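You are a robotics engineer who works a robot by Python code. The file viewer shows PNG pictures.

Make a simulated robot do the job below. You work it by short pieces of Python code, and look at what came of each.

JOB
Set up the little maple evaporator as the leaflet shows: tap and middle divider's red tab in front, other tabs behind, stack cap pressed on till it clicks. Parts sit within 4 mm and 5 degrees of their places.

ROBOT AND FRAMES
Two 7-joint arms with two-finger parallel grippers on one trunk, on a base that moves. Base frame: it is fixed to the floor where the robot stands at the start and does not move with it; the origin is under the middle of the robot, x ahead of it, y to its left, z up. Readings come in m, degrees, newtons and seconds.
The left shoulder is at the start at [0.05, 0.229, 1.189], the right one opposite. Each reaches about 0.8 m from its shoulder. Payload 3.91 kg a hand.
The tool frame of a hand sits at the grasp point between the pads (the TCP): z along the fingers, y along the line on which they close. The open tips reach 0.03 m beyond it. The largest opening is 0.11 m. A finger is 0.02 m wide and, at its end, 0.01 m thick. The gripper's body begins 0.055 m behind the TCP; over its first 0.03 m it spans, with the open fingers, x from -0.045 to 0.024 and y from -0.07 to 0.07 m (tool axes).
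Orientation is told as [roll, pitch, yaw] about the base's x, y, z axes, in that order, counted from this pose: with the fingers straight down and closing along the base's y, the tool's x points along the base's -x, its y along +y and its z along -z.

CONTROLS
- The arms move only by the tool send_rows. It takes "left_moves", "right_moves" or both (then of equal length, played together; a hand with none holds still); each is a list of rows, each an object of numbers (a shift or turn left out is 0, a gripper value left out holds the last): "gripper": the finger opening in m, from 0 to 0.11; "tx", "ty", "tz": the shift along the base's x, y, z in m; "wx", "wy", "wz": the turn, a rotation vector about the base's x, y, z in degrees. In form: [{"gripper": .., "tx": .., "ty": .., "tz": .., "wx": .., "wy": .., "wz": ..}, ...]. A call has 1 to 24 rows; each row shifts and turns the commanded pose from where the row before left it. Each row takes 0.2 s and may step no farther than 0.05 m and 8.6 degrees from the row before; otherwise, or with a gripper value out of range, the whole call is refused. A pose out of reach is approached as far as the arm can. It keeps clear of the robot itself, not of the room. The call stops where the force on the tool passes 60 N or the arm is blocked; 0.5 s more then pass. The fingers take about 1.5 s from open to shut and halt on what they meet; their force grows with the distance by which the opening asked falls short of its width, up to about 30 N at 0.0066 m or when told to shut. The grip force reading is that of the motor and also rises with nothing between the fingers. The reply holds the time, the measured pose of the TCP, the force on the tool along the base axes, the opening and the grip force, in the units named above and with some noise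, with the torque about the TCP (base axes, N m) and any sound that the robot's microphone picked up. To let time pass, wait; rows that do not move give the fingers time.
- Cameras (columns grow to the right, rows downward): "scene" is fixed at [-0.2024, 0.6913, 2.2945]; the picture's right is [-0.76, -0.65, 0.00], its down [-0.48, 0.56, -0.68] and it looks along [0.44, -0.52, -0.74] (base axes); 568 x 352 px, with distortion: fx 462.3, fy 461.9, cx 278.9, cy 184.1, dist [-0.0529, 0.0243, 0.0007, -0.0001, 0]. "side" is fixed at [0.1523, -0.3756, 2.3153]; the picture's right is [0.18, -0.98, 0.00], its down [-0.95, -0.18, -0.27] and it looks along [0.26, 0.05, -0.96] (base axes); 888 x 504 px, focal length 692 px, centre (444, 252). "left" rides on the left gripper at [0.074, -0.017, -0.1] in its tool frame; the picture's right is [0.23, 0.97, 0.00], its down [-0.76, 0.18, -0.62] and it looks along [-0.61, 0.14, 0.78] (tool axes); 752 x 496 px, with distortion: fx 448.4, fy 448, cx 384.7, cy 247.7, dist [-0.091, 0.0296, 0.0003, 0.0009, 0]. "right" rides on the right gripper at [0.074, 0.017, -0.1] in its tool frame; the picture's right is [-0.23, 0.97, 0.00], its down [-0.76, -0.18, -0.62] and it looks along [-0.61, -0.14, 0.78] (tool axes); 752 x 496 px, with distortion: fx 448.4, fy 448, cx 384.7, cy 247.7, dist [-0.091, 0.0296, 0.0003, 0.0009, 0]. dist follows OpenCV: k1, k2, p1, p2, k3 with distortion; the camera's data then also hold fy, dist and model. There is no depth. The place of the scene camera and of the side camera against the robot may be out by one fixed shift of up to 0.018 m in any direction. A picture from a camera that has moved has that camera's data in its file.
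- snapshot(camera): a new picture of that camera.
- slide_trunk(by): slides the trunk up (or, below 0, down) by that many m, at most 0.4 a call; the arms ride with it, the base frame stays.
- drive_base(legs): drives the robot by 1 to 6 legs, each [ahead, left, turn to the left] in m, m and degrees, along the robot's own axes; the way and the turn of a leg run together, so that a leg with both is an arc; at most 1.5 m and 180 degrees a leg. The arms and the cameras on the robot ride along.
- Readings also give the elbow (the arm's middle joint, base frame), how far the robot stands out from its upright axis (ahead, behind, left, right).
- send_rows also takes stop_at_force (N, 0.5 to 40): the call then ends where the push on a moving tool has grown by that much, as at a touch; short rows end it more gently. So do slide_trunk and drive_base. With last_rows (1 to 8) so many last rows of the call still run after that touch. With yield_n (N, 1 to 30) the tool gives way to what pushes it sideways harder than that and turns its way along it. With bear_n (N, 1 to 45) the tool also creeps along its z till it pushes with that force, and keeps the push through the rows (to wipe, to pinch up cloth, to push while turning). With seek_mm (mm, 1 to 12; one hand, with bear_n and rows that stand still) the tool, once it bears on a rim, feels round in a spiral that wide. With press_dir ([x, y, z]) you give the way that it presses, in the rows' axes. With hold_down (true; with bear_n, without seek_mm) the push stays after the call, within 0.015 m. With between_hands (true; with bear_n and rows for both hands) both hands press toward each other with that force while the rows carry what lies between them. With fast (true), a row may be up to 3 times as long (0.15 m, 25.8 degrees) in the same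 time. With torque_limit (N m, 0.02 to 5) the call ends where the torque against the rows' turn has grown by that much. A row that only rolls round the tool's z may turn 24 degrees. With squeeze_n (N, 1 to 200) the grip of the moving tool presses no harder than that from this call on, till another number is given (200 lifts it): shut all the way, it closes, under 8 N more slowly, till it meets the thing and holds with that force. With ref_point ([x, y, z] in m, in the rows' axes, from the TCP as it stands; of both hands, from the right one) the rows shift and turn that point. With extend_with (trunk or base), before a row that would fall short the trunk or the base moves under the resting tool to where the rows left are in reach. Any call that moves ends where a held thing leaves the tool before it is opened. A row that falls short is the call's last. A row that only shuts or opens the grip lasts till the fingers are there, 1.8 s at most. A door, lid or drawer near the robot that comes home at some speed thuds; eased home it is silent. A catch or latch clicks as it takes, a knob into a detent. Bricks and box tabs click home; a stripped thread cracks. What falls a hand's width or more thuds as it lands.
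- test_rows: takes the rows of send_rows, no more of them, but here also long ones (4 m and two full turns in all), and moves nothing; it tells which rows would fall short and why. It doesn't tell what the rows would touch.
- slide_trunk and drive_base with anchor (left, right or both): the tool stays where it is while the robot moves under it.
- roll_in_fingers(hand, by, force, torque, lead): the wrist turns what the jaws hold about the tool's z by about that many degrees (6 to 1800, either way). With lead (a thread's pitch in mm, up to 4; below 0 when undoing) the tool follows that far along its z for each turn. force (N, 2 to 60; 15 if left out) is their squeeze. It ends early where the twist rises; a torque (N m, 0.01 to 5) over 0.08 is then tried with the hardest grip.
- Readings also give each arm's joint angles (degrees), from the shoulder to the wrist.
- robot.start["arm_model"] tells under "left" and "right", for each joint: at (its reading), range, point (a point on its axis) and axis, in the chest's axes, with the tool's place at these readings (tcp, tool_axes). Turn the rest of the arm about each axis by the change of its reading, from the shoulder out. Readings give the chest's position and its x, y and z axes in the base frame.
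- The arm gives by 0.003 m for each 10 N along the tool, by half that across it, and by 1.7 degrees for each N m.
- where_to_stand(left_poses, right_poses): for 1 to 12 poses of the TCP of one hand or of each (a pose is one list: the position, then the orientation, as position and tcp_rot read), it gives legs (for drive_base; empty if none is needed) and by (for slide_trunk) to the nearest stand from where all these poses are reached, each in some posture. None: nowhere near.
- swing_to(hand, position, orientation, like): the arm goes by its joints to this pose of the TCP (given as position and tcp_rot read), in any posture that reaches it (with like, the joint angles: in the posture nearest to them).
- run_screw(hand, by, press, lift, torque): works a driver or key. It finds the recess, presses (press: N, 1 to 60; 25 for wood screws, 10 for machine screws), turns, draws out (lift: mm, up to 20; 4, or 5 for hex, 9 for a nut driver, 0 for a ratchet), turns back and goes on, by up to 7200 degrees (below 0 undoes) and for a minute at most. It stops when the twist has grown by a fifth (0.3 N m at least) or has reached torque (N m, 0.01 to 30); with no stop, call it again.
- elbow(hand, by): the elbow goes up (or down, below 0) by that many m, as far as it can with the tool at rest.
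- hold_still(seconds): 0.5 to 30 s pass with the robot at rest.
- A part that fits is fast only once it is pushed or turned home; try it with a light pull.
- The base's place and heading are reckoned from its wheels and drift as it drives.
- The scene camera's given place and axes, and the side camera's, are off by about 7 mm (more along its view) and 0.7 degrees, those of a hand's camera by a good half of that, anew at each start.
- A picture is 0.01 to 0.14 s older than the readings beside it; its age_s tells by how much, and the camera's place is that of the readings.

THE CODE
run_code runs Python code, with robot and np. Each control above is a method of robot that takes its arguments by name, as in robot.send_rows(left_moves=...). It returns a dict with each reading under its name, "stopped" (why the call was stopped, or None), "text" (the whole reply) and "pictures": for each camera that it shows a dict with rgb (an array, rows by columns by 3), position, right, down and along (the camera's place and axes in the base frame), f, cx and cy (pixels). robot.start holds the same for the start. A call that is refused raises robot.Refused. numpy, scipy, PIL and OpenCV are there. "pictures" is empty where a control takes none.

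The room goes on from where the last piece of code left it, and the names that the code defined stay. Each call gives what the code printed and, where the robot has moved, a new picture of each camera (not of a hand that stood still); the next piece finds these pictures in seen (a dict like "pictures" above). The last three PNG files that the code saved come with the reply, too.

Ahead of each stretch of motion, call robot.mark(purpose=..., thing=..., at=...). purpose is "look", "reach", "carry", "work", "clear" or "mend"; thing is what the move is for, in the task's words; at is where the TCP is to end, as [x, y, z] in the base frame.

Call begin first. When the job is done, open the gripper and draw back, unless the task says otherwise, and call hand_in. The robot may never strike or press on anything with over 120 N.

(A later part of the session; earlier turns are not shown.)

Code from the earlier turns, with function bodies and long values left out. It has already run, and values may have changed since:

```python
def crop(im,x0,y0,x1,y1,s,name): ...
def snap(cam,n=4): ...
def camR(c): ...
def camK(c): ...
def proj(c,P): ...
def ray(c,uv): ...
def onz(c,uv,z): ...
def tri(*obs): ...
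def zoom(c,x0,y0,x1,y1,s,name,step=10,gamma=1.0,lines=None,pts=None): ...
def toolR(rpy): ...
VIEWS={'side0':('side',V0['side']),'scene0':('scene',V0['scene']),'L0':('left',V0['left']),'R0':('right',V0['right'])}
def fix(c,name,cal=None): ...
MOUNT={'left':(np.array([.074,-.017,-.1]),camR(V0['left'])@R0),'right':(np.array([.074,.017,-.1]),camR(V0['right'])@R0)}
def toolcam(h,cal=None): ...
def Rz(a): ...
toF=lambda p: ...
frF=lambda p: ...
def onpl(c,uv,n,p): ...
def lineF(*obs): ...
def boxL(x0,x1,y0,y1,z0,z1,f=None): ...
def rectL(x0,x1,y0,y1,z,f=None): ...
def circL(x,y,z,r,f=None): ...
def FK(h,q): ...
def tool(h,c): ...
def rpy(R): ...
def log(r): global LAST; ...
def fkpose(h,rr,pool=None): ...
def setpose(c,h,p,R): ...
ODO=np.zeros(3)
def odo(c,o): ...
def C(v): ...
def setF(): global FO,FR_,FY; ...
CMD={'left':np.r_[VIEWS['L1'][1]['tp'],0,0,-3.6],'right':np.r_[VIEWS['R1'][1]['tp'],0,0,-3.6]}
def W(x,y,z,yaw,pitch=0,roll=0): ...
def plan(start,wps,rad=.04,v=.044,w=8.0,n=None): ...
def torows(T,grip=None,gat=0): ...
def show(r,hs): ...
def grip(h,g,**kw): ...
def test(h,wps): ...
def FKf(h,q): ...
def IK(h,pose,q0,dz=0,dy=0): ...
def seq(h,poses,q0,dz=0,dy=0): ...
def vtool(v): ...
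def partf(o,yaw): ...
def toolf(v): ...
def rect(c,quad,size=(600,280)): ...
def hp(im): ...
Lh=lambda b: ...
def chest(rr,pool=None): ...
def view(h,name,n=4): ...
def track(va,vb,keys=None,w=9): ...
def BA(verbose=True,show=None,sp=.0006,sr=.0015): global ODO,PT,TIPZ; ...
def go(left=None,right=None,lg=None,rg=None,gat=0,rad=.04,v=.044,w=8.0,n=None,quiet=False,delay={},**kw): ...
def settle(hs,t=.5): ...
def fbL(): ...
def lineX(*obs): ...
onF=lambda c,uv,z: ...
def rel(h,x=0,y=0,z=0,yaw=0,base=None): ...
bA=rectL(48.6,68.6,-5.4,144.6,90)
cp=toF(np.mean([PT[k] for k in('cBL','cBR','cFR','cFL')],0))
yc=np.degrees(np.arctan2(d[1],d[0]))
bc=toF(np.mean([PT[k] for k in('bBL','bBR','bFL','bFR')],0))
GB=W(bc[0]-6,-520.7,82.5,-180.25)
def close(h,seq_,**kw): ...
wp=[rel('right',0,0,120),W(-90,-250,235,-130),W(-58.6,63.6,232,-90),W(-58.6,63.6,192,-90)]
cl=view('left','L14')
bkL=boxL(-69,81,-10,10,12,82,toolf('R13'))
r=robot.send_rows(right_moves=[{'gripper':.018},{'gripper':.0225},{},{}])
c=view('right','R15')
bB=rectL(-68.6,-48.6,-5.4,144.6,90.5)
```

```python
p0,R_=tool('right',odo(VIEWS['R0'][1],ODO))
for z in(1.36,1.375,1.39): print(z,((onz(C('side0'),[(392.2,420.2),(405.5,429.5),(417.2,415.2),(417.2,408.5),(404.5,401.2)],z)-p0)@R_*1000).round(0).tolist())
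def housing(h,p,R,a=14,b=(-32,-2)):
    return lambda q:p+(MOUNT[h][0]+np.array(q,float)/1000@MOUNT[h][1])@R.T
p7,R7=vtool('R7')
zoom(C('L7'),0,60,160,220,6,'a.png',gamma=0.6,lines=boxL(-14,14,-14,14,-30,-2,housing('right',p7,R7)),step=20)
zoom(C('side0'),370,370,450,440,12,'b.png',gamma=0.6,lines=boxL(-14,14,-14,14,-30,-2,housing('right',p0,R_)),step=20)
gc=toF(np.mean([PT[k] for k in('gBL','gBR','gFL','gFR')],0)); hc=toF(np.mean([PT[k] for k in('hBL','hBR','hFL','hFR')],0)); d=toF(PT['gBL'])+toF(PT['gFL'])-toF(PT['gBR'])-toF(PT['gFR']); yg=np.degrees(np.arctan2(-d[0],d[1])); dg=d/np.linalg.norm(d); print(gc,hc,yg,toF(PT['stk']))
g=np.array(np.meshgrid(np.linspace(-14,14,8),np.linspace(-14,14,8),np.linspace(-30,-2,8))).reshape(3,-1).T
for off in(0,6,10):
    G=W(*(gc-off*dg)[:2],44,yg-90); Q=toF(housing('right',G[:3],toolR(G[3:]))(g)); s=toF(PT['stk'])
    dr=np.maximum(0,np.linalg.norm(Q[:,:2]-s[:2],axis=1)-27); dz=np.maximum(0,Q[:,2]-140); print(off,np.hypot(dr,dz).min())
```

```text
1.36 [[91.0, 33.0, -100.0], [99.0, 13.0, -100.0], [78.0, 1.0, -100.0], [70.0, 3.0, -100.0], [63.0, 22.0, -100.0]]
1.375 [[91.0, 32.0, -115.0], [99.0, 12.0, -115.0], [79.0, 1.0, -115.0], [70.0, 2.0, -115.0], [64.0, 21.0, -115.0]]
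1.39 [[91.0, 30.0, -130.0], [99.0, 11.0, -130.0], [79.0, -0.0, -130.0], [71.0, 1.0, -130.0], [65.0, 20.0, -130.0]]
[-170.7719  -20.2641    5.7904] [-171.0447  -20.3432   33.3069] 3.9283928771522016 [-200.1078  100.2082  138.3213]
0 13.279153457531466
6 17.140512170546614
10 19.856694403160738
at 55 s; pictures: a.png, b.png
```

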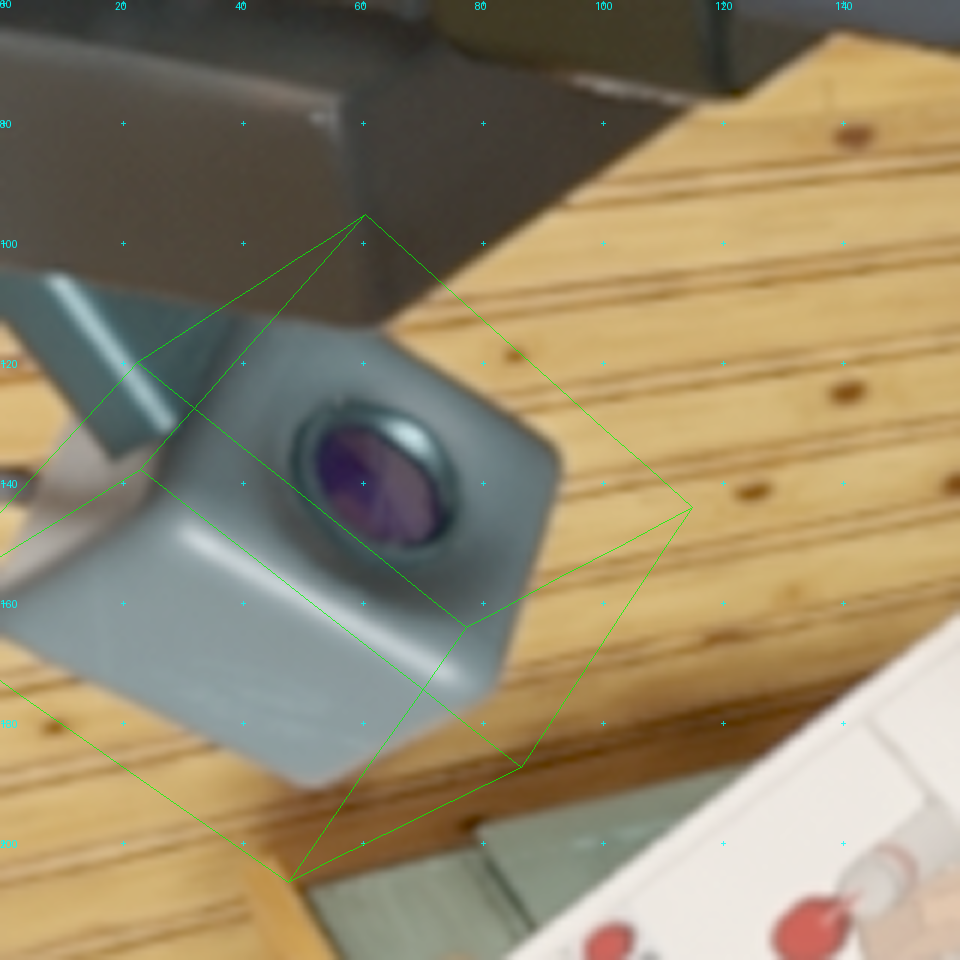

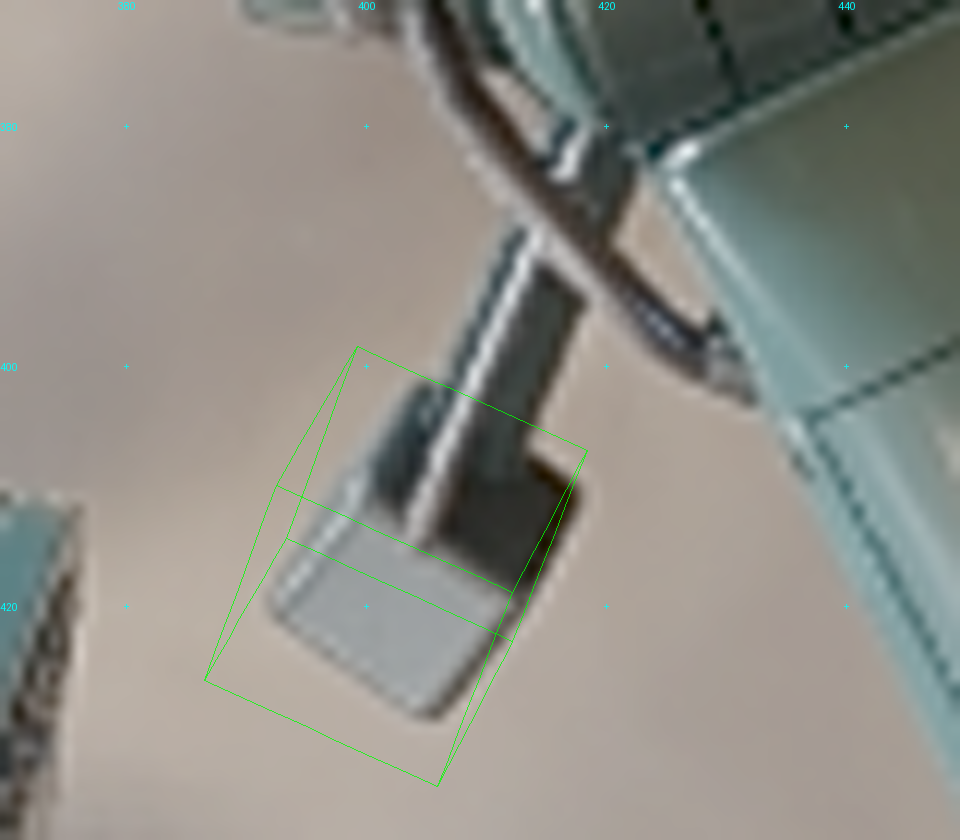

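```python
CMD['right'][:3]=vtool('R15')[0]
G=W(gc[0],gc[1],43,yg-90)
robot.mark(purpose='reach',thing='grate',at=G[:3].tolist())
r=go(right=[rel('right',0,-2,35),W(gc[0],gc[1],150,yg-90),G],rg=.026,gat=2,rad=[.015,.04],quiet=True); r=settle(['right'])
c=view('right','R16')
def grL(f,dz=0): return rectL(-75,75,-48,48,37+dz,f)+rectL(-24,24,-4.5,4.5,9.7+dz,f)
zoom(c,100,0,620,330,3,'a.png',gamma=0.8,lines=grL(toolf('R16')),pts=np.array([PT[k] for k in PT if k[0] in 'gh']))
```

```text
right F [-172.1  -18.6   44.9] cmd [-170.8  -20.3   43. ] fk [-171.4  -19.3   44.1] rot [-0.1, 0.0, -91.3] [  0.    0.  -91.1] 
  force [0.2, -0.5, -0.3] M [0.03, -0.02, -0.02] gap 0.0258 0.0 
  q [81.4, 20.0, -96.3, 104.5, -100.1, 83.2, -6.8] elbow [0.4584, -0.4254, 1.1469]
t 57.5 trunk [-0.409, 0.094] stopped None ['left_mean force: [-0.23, 0.03, -0.12]', 'right_mean force: [0.45, -0.15, -0.1]', 'stops so far: 1']
R16 read [-172.1  -18.6   44.9] cam [-172.3  -20.7   44.2] fk [-171.4  -19.3   44.1] rpy [ -0.1   0.  -91.3] [ -0.16   0.05 -91.29] [ -0.11  -0.02 -91.27]
at 57 s; pictures: scene, right, side, a.png
```

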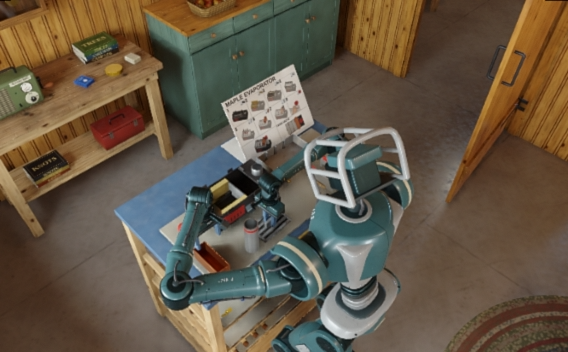

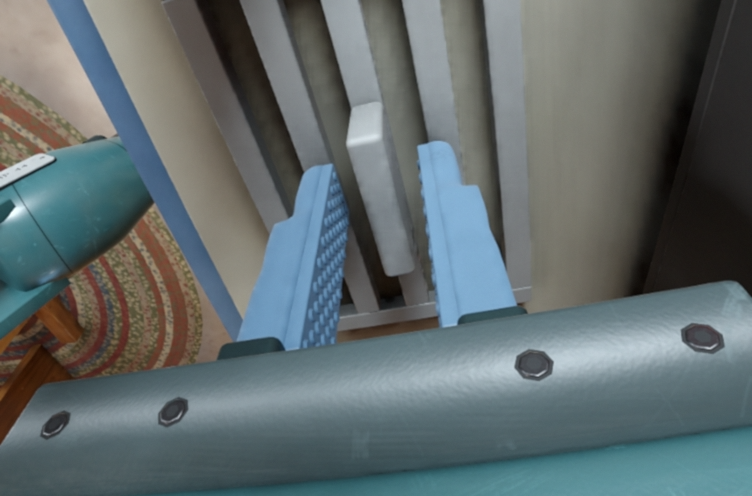

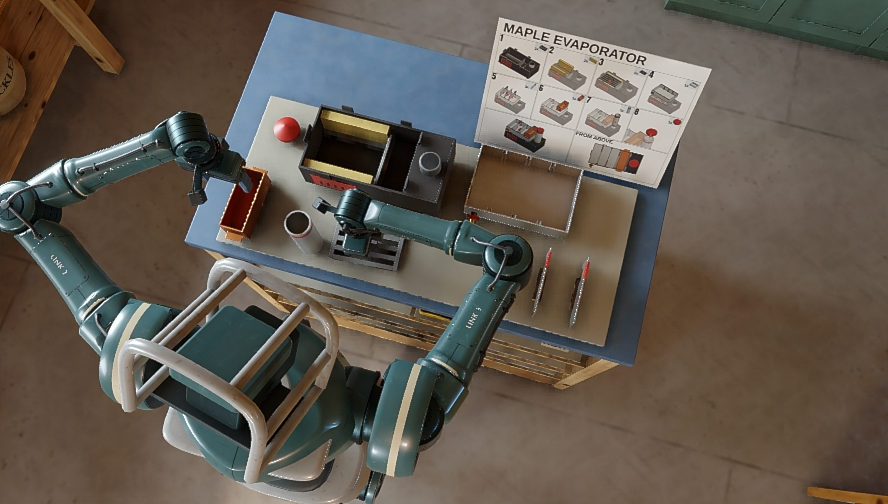

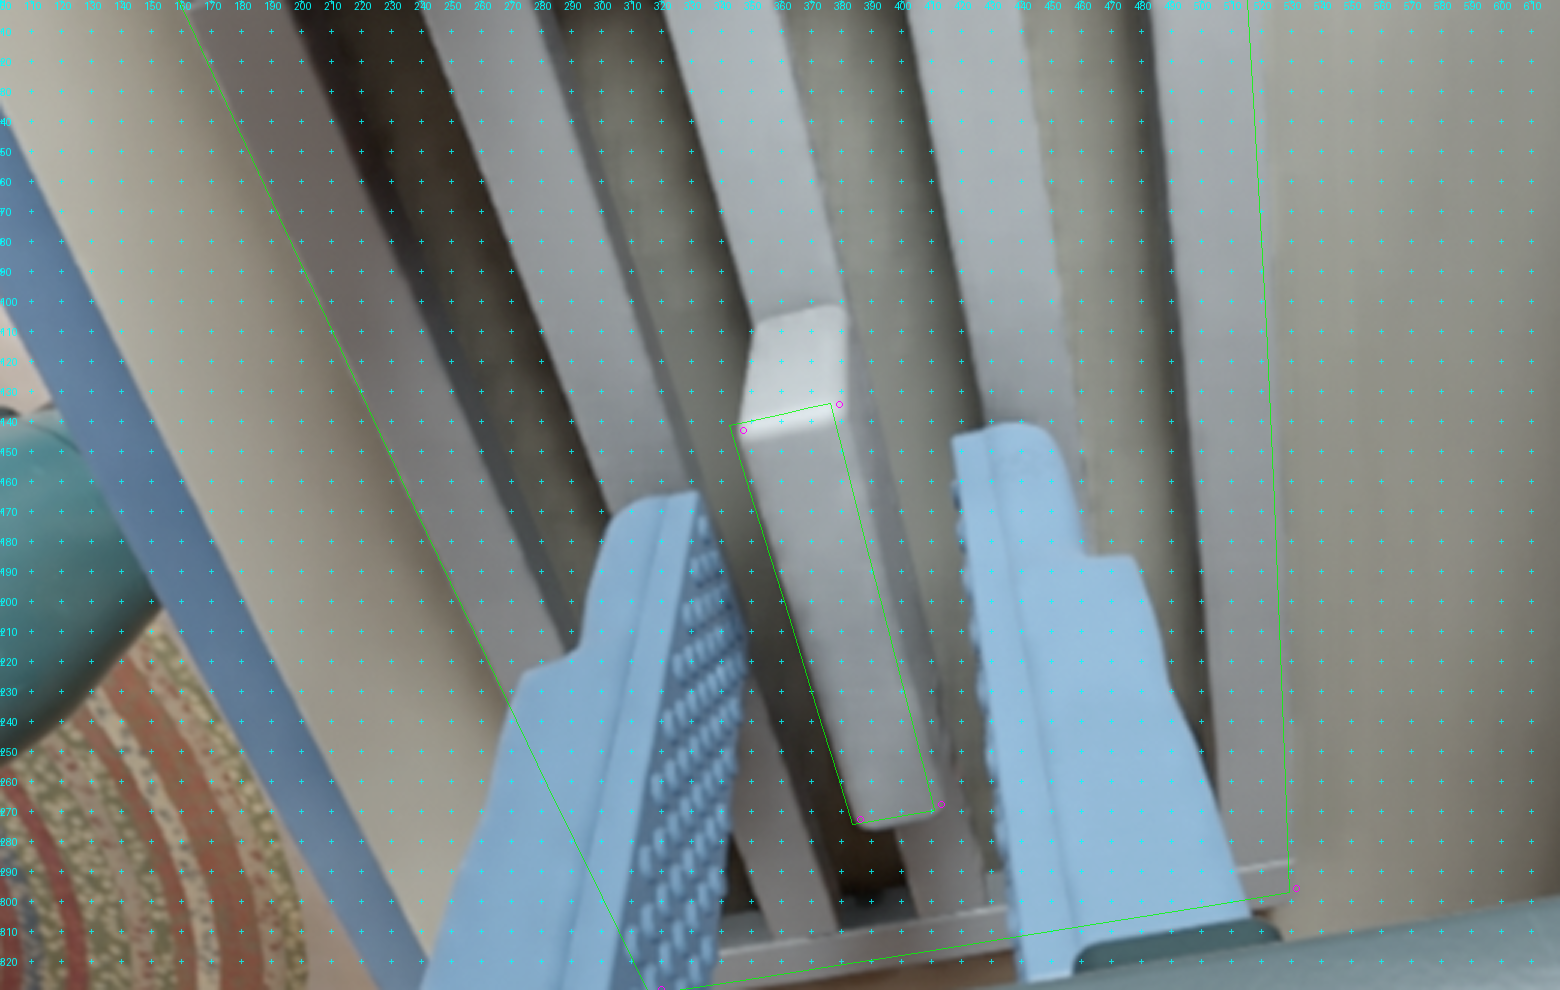

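```python
r=close('right',[.0135,.010,.0065,.003])
assert .007<r['right_finger_gap']<.0115
wp=[rel('right',0,0,135),W(0,69.6,178,-90),W(0,69.6,148,-90)]
test('right',wp+[W(0,69.6,84,-90)])
robot.mark(purpose='carry',thing='grate, onto the rails between the bricks',at=frF([0,69.6,85]).tolist())
r=go(right=wp,rad=[.03,.02],quiet=True); r=settle(['right'])
c=view('right','R17'); VIEWS['s4']=('side',snap('side',6))
zoom(C('s4'),280,90,410,200,10,'a.png',gamma=0.7,lines=grL(toolf('R17'))[:1])
zoom(c,100,0,620,340,3,'b.png',gamma=0.7,lines=grL(toolf('R17'))+bA+bB)
```

```text
right F [-171.7  -18.6   45. ] cmd [-170.8  -20.3   43. ] fk [-171.   -19.3   44.1] rot [0.0, 0.0, -91.3] [  0.    0.  -91.1] 
  force [0.5, -0.7, 0.5] M [0.01, 0.0, 0.0] gap 0.0097 17.5 
  q [81.4, 20.0, -96.3, 104.5, -100.2, 83.2, -6.9] elbow [0.4584, -0.4254, 1.1469]
t 59.0 trunk [-0.409, 0.094] stopped None ['left_mean force: [0.04, 0.13, -0.15]', 'right_mean force: [0.31, 0.24, 0.19]', "right joints allow a turn about the tool's z of: [180.0, -160.0]", 'stops so far: 1']
right every row is in reach 

right F [ -0.2  69.1 148.2] cmd [  0.   69.6 148. ] fk [  1.5  69.7 148.1] rot [-0.1, 0.0, -95.0] [  0.   0. -95.] 
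  force [-0.2, -0.6, -4.5] M [-0.01, -0.01, 0.01] gap 0.0097 17.6 
  q [92.3, -11.0, -89.7, 38.0, -88.4, 91.7, -39.5] elbow [0.4718, -0.2622, 1.1971]
t 62.0 trunk [-0.409, 0.094] stopped None ['left_mean force: [-0.32, 0.03, -0.13]', 'right_mean force: [0.11, -0.14, -5.61]', 'stops so far: 1']
R17 read [ -0.2  69.1 148.2] cam [  0.9  67.8 147.7] fk [  1.5  69.7 148.1] rpy [ -0.1   0.  -95. ] [ -0.1    0.12 -95.12] [ -0.08   0.06 -95.08]
at 62 s; pictures: scene, right, side, a.png, b.png
```

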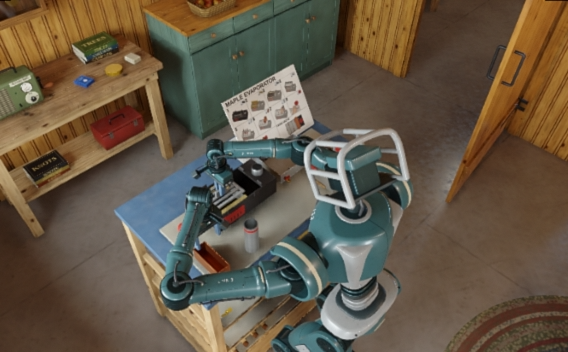

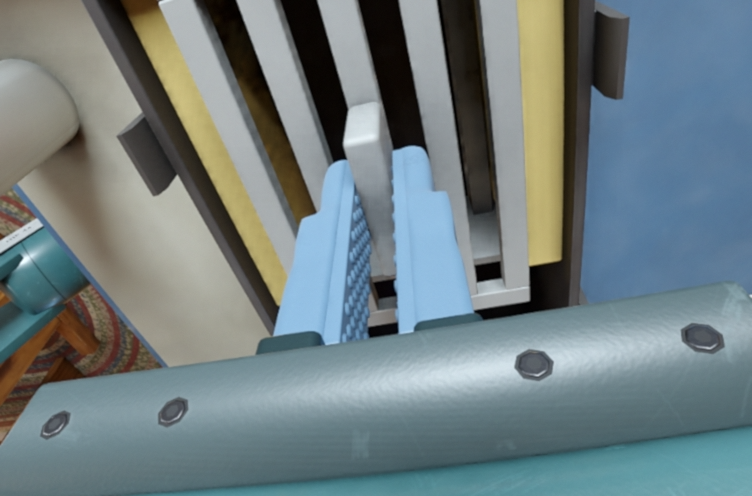

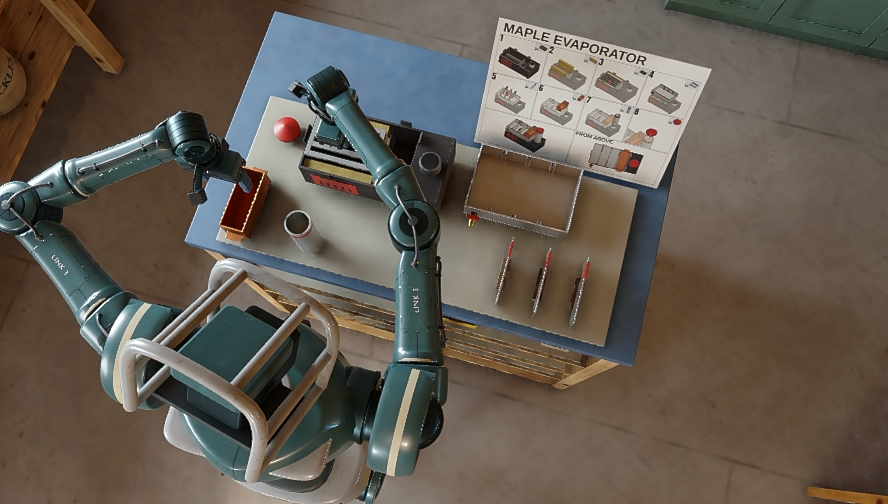

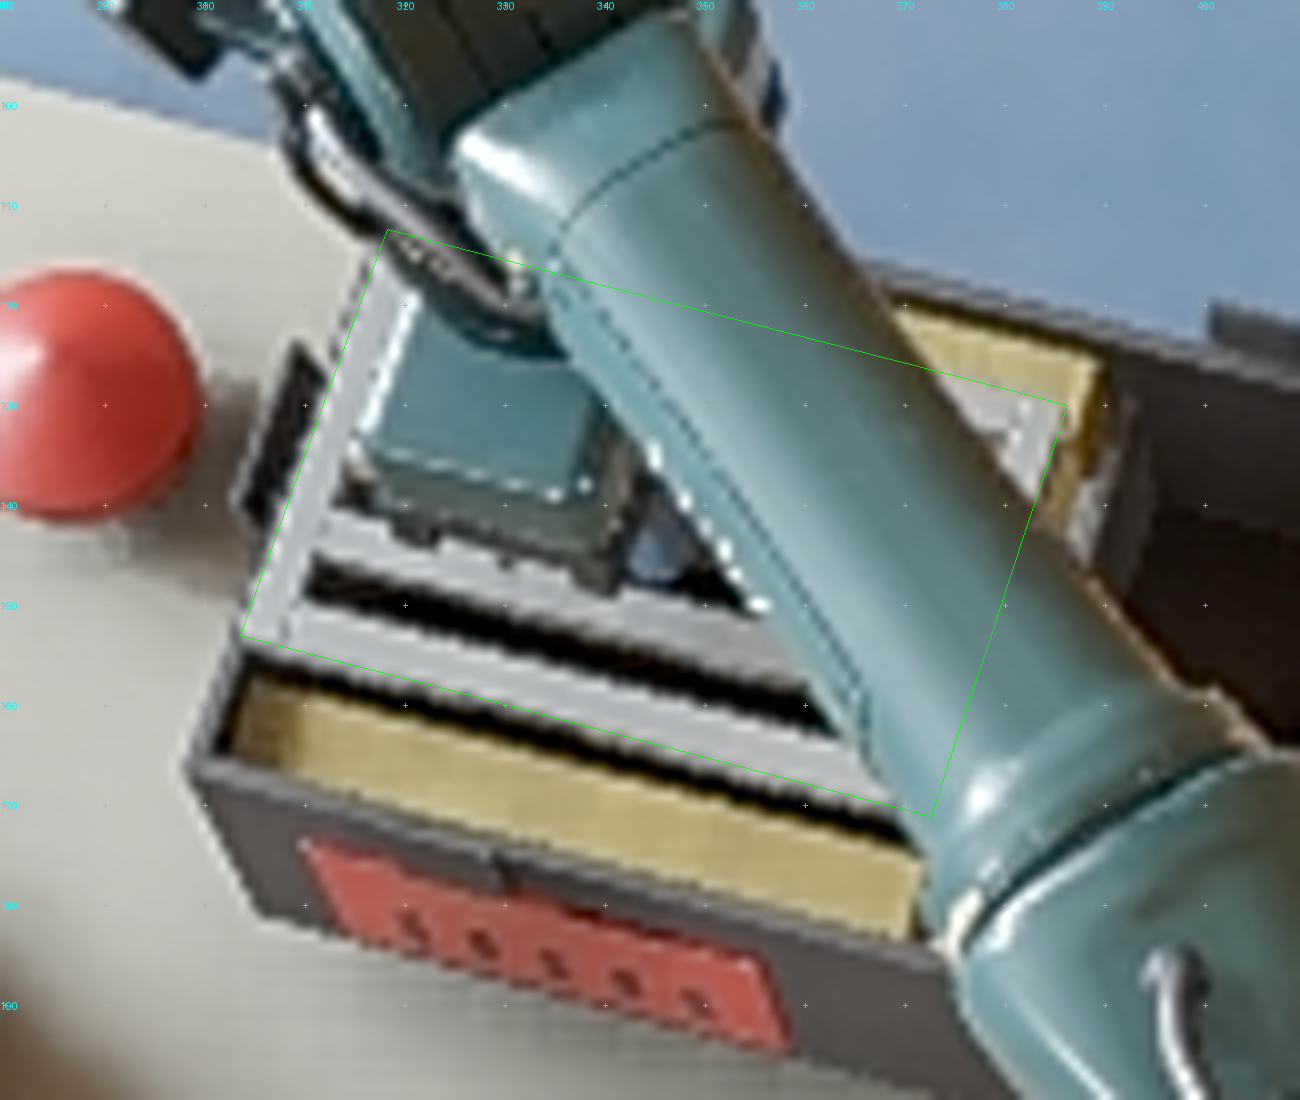

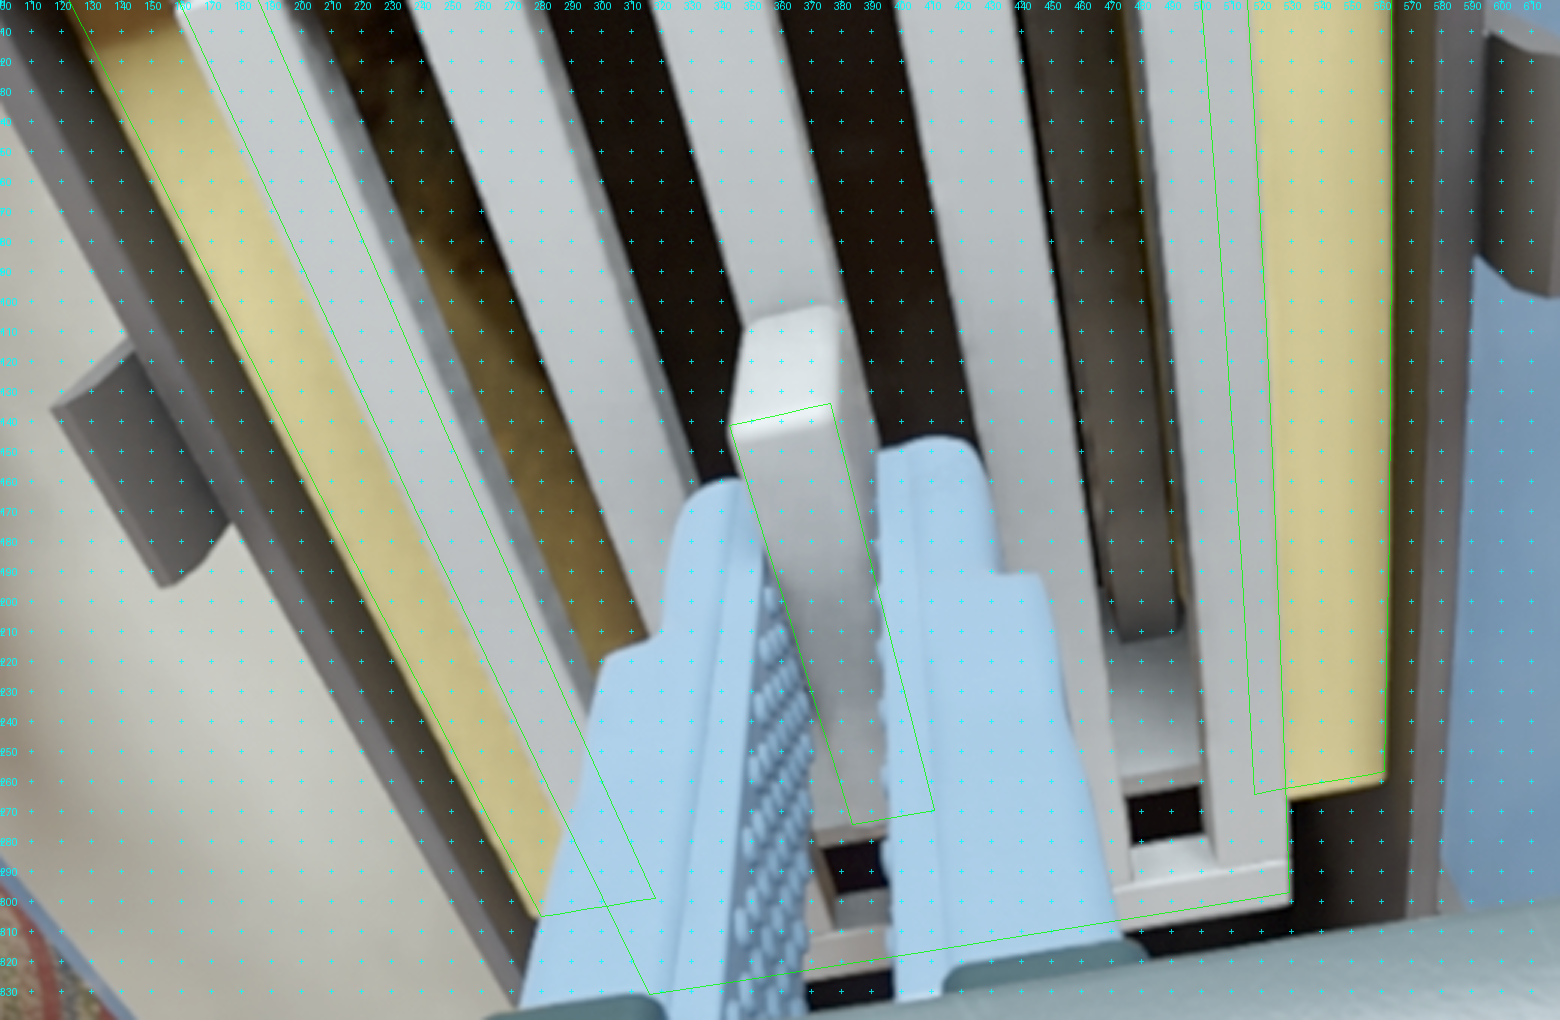

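```python
r=go(right=[rel('right',-1.1,0,-4),rel('right',-1.1,0,-63.5)],v=.012,rad=.002,stop_at_force=4)
c=view('right','R18'); VIEWS['s4']=('side',snap('side',6))
zoom(C('s4'),280,90,410,200,10,'a.png',gamma=0.7,lines=grL(toolf('R18'))[:1])
```

```text
right F [-1.2 69.2 86.3] cmd [-1.1 69.6 84.5] fk [ 0.4 69.3 85.3] rot [-0.1, 0.0, -95.1] [  0.   0. -95.] 
  force [-0.2, -0.5, -3.6] M [0.06, -0.06, 0.0] gap 0.0098 18.1 
  q [86.3, -10.9, -92.5, 38.2, -90.8, 86.0, -39.3] elbow [0.4732, -0.2632, 1.169]
t 65.0 trunk [-0.409, 0.094] stopped None ["right joints allow a turn about the tool's z of: [210.0, -130.0]", 'stops so far: 1']
R18 read [-1.2 69.2 86.3] cam [-0.9 66.7 86. ] fk [ 0.4 69.3 85.3] rpy [ -0.1   0.  -95.1] [  0.02   0.11 -95.07] [ -0.01   0.05 -95.11]
at 65 s; pictures: scene, right, side, a.png
```

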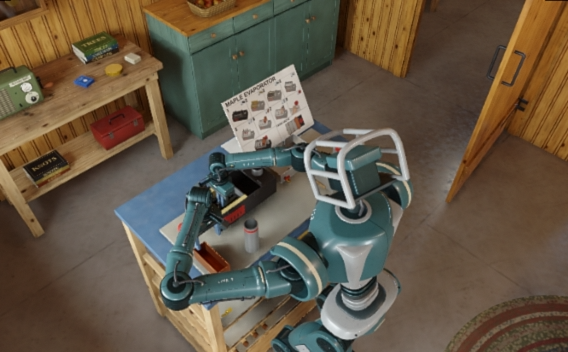

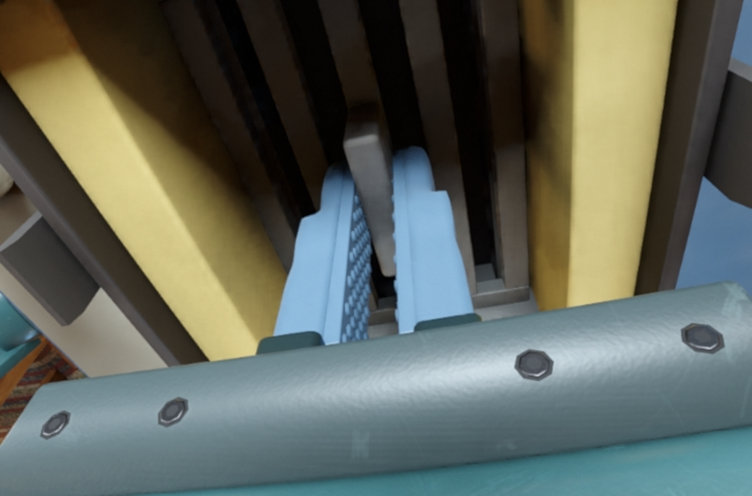

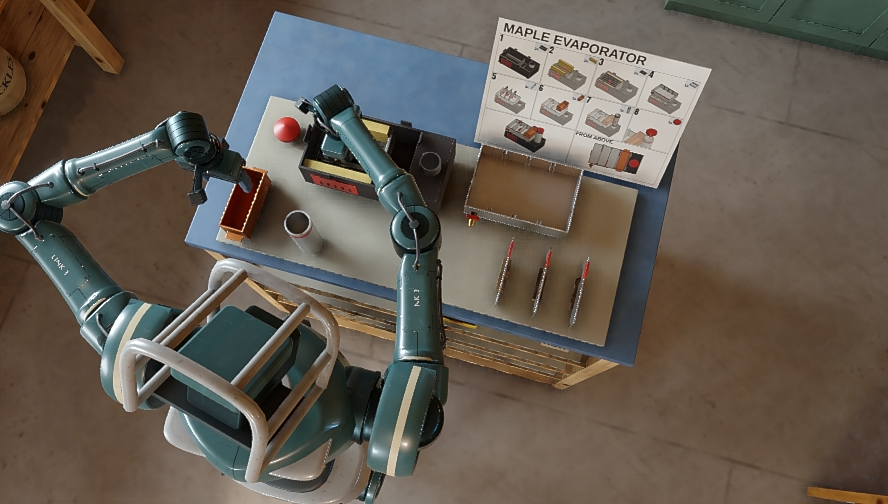

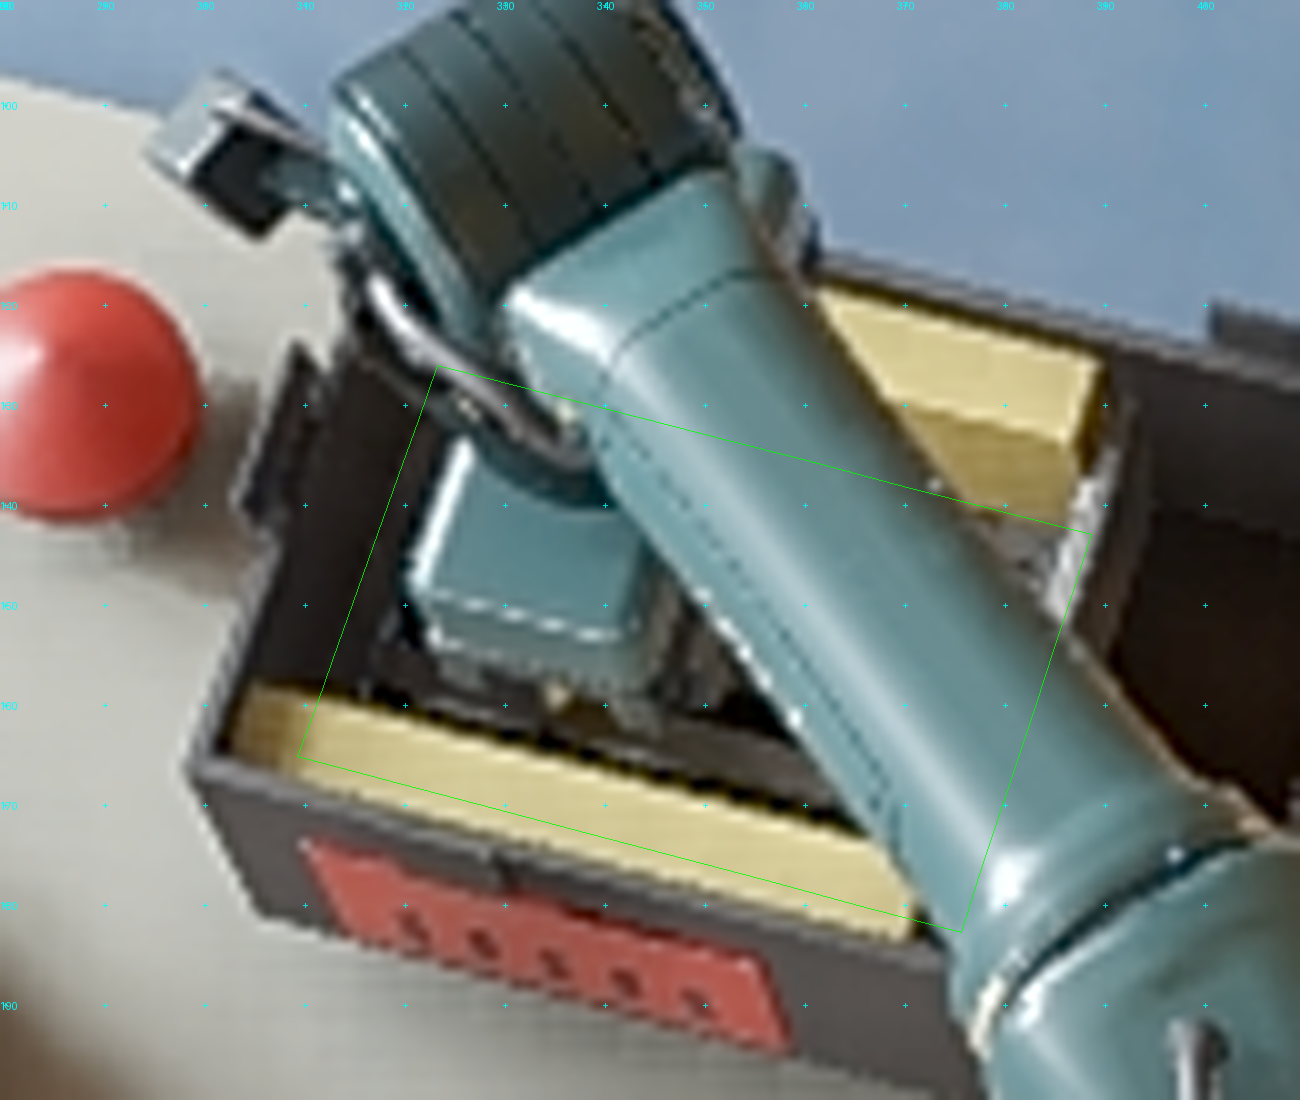

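```python
r=go(right=[rel('right',0,0,-1.5)],stop_at_force=5)
robot.mark(purpose='clear',thing='grate',at=rel('right',0,0,80)[:3].tolist())
r=robot.send_rows(right_moves=[{'gripper':.010},{'gripper':.022},{}]); log(r); show(r,['right'])
for k in('pFL','pFR','pBR','tap'): print(k,toF(PT[k]))
print('front ribs R1',onF(C('R1'),[(403,241),(410,239.5),(446.5,233.5),(453,232.5),(490,226.5),(495.5,225.5)],49.3))
print('L3',onF(C('L3'),[(579,298),(565,297),(572,312),(557,310),(605,206.5),(611,215),(752,225),(752,233)],49.3))
print('L2',onF(C('L2'),[(739,266),(750,267),(689.5,326),(699,327),(697,317.5),(705,318.5),(752,267),(668,359),(752,272),(673,359)],49.3))
print('stops L1',onF(C('L1'),[(268.5,105.5),(267,134.5),(257,211.5),(256.5,233)],112),onF(C('L1'),[(277,101),(273,128),(263,208.5),(261,229)],100))
print('left tab L1',onF(C('L1'),[(519.5,213),(501.5,245)],114))
zoom(C('R1'),345,180,550,335,7,'a.png',gamma=0.8)
```

```text
right F [-1.3 69.2 86.3] cmd [-1.1 69.6 83. ] fk [-0.3 69.6 85.3] rot [0.1, 0.1, -95.0] [  0.   0. -95.] 
  force [2.0, 1.5, 0.4] M [-0.08, -0.05, 0.02] gap 0.0097 17.6 
  q [86.3, -10.8, -92.5, 38.5, -90.8, 86.0, -39.2] elbow [0.4713, -0.2648, 1.1639]
t 65.3 trunk [-0.409, 0.094] stopped None ["right joints allow a turn about the tool's z of: [210.0, -130.0]", 'stops so far: 1']
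right F [-1.1 69.1 86.4] cmd [-1.1 69.6 83. ] fk [ 0.4 69.3 85.2] rot [0.1, 0.2, -95.1] [  0.   0. -95.] 
  force [-0.5, 0.0, -0.5] M [0.01, -0.03, -0.02] gap 0.0226 0.0 
  q [86.3, -10.9, -92.5, 38.2, -90.8, 86.0, -39.3] elbow [0.4746, -0.2657, 1.1662]
t 66.7 trunk [-0.408, 0.095] stopped None ['left_mean force: [-0.05, -0.12, -0.32]', 'right_mean force: [0.27, 0.32, -1.01]', "right joints allow a turn about the tool's z of: [210.0, -130.0]", 'stops so far: 1']
pFL [ -47.035  -202.187    48.9539]
pFR [ -48.1932 -427.5284   49.4838]
pBR [  99.5256 -427.3045   49.1393]
tap [ -61.6344 -225.145    31.293 ]
front ribs R1 [[ -40.4711 -367.093    49.3   ]
 [ -41.0443 -358.2194   49.3   ]
 [ -41.2317 -312.9154   49.3   ]
 [ -41.1618 -304.9326   49.3   ]
 [ -41.2393 -259.781    49.3   ]
 [ -41.4147 -253.1048   49.3   ]]
L3 [[ -37.2013 -250.8927   49.3   ]
 [ -44.025  -251.0466   49.3   ]
 [ -36.6991 -260.1413   49.3   ]
 [ -44.4514 -259.6609   49.3   ]
 [ -47.4248 -202.0165   49.3   ]
 [ -43.2187 -205.459    49.3   ]
 [  19.5887 -201.755    49.3   ]
 [  22.3705 -205.5474   49.3   ]]
L2 [[  94.5131 -259.9075   49.3   ]
 [ 102.2983 -259.7521   49.3   ]
 [  94.0474 -314.309    49.3   ]
 [ 101.6704 -314.5467   49.3   ]
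 [  94.4289 -305.7818   49.3   ]
 [ 100.8349 -306.0888   49.3   ]
 [ 103.6202 -259.588    49.3   ]
 [  98.617  -349.8845   49.3   ]
 [ 106.4059 -263.3569   49.3   ]
 [ 102.5641 -349.5297   49.3   ]]
stops L1 [[-64.9364 -80.7792 112.    ]
 [-39.8716 -79.2986 112.    ]
 [ 39.0865 -80.5696 112.    ]
 [ 64.2581 -78.9478 112.    ]] [[-65.232  -76.2797 100.    ]
 [-40.9756 -76.7591 100.    ]
 [ 43.0004 -77.093  100.    ]
 [ 67.8591 -76.7803 100.    ]]
left tab L1 [[-20.9208 154.9953 114.    ]
 [ 18.3245 154.1409 114.    ]]
at 67 s; pictures: scene, right, side, a.png
```

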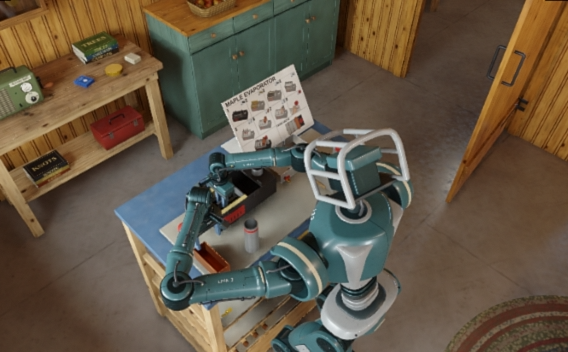

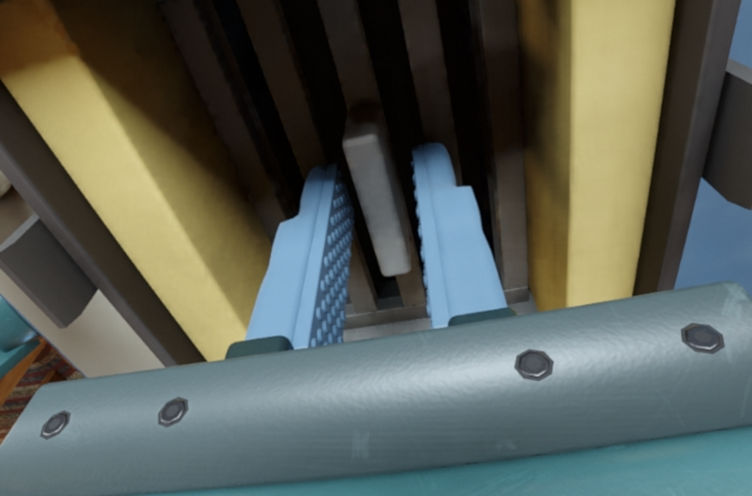

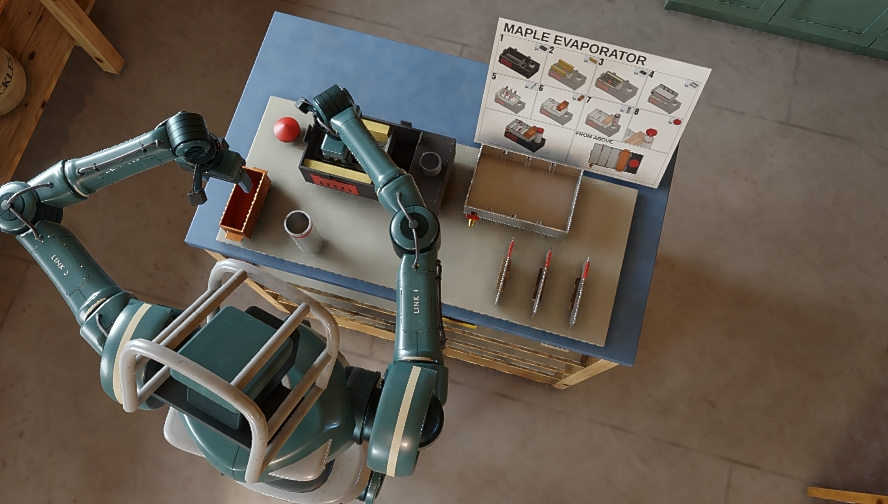

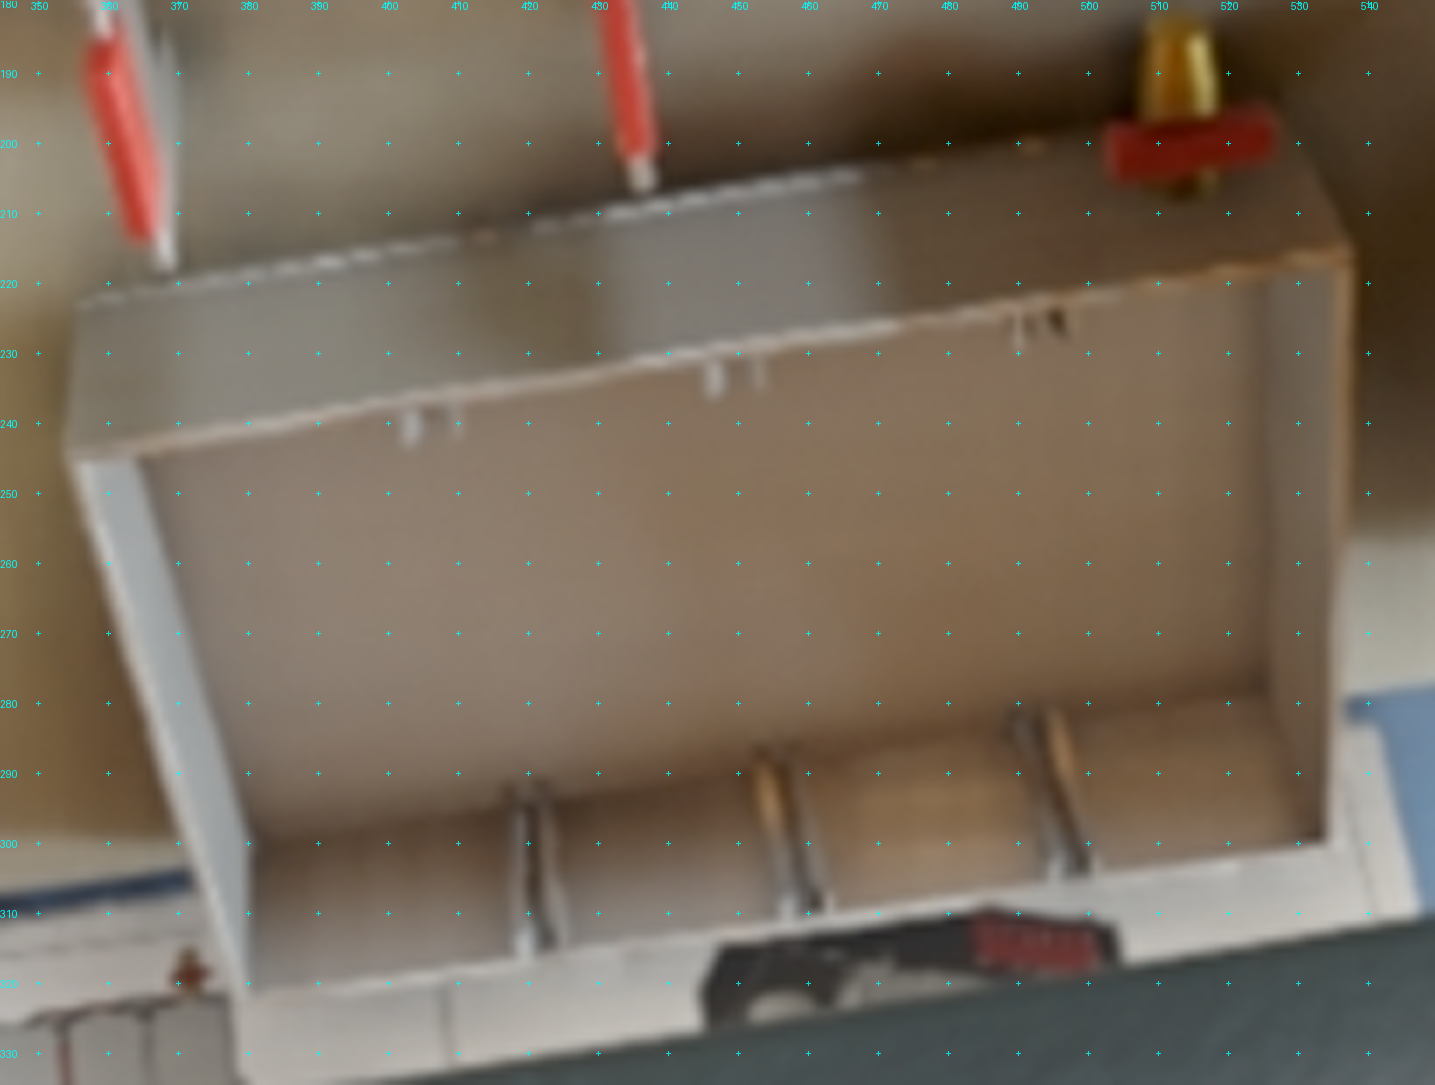

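```python
CMD['right'][2]+=.001
G=W(-46.3,-330,38,-90.15)
wp=[rel('right',0,0,105),W(-46.3,-330,180,-90.15),G]
test('right',wp+[W(-46.3,-330,190,-90),W(-72.5,21,190,-90),W(-72.5,21,136,-90)])
robot.mark(purpose='reach',thing='pan with the tap',at=G[:3].tolist())
r=go(right=wp,rad=[.03,.045],quiet=True); r=settle(['right'])
c=view('right','R19')
def panL(f,top=True):
    L=rectL(-73.8,73.8,-112.7,112.7,49.3,f)+rectL(-71.2,71.2,-110.1,110.1,49.3,f)
    if not top: L+=rectL(-73.8,73.8,-112.7,112.7,0,f)
    for y in(59.2,5.4,-48.3):
        for s in(-1,1): L+=rectL(s*64,s*71.2,y-4.4,y+4.4,49.3,f)
    return L
zoom(c,200,0,752,330,3,'a.png',gamma=0.8,lines=panL(partf([26.1,-314.85,0],-.15)))
VIEWS['s5']=('side',snap('side',6)); zoom(C('s5'),290,95,465,220,8,'b.png',gamma=0.6,lines=bA+bB+rectL(-47.7,47.7,-5.4,144.6,49),step=20)
```

```text
right every row is in reach 

right F [ -49.2 -329.5   36.5] cmd [ -46.3 -330.    38. ] fk [ -47.3 -329.9   36.3] rot [0.1, 0.1, -95.1] [  0.    0.  -95.2] 
  force [-0.2, -0.5, -0.8] M [0.02, 0.01, 0.0] gap 0.0226 0.1 
  q [80.0, 54.9, -92.3, 85.6, -94.9, 79.1, -57.2] elbow [0.3474, -0.5754, 1.1537]
t 70.8 trunk [-0.408, 0.095] stopped None ['left_mean force: [-0.35, 0.16, -0.27]', 'right_mean force: [0.38, -0.42, -0.05]', 'stops so far: 1']
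R19 read [ -49.2 -329.5   36.5] cam [ -48.1 -330.8   36.7] fk [ -47.3 -329.9   36.3] rpy [  0.1   0.1 -95.1] [  0.06   0.12 -95.1 ] [ -0.03   0.1  -95.14]
at 71 s; pictures: scene, right, side, a.png, b.png
```

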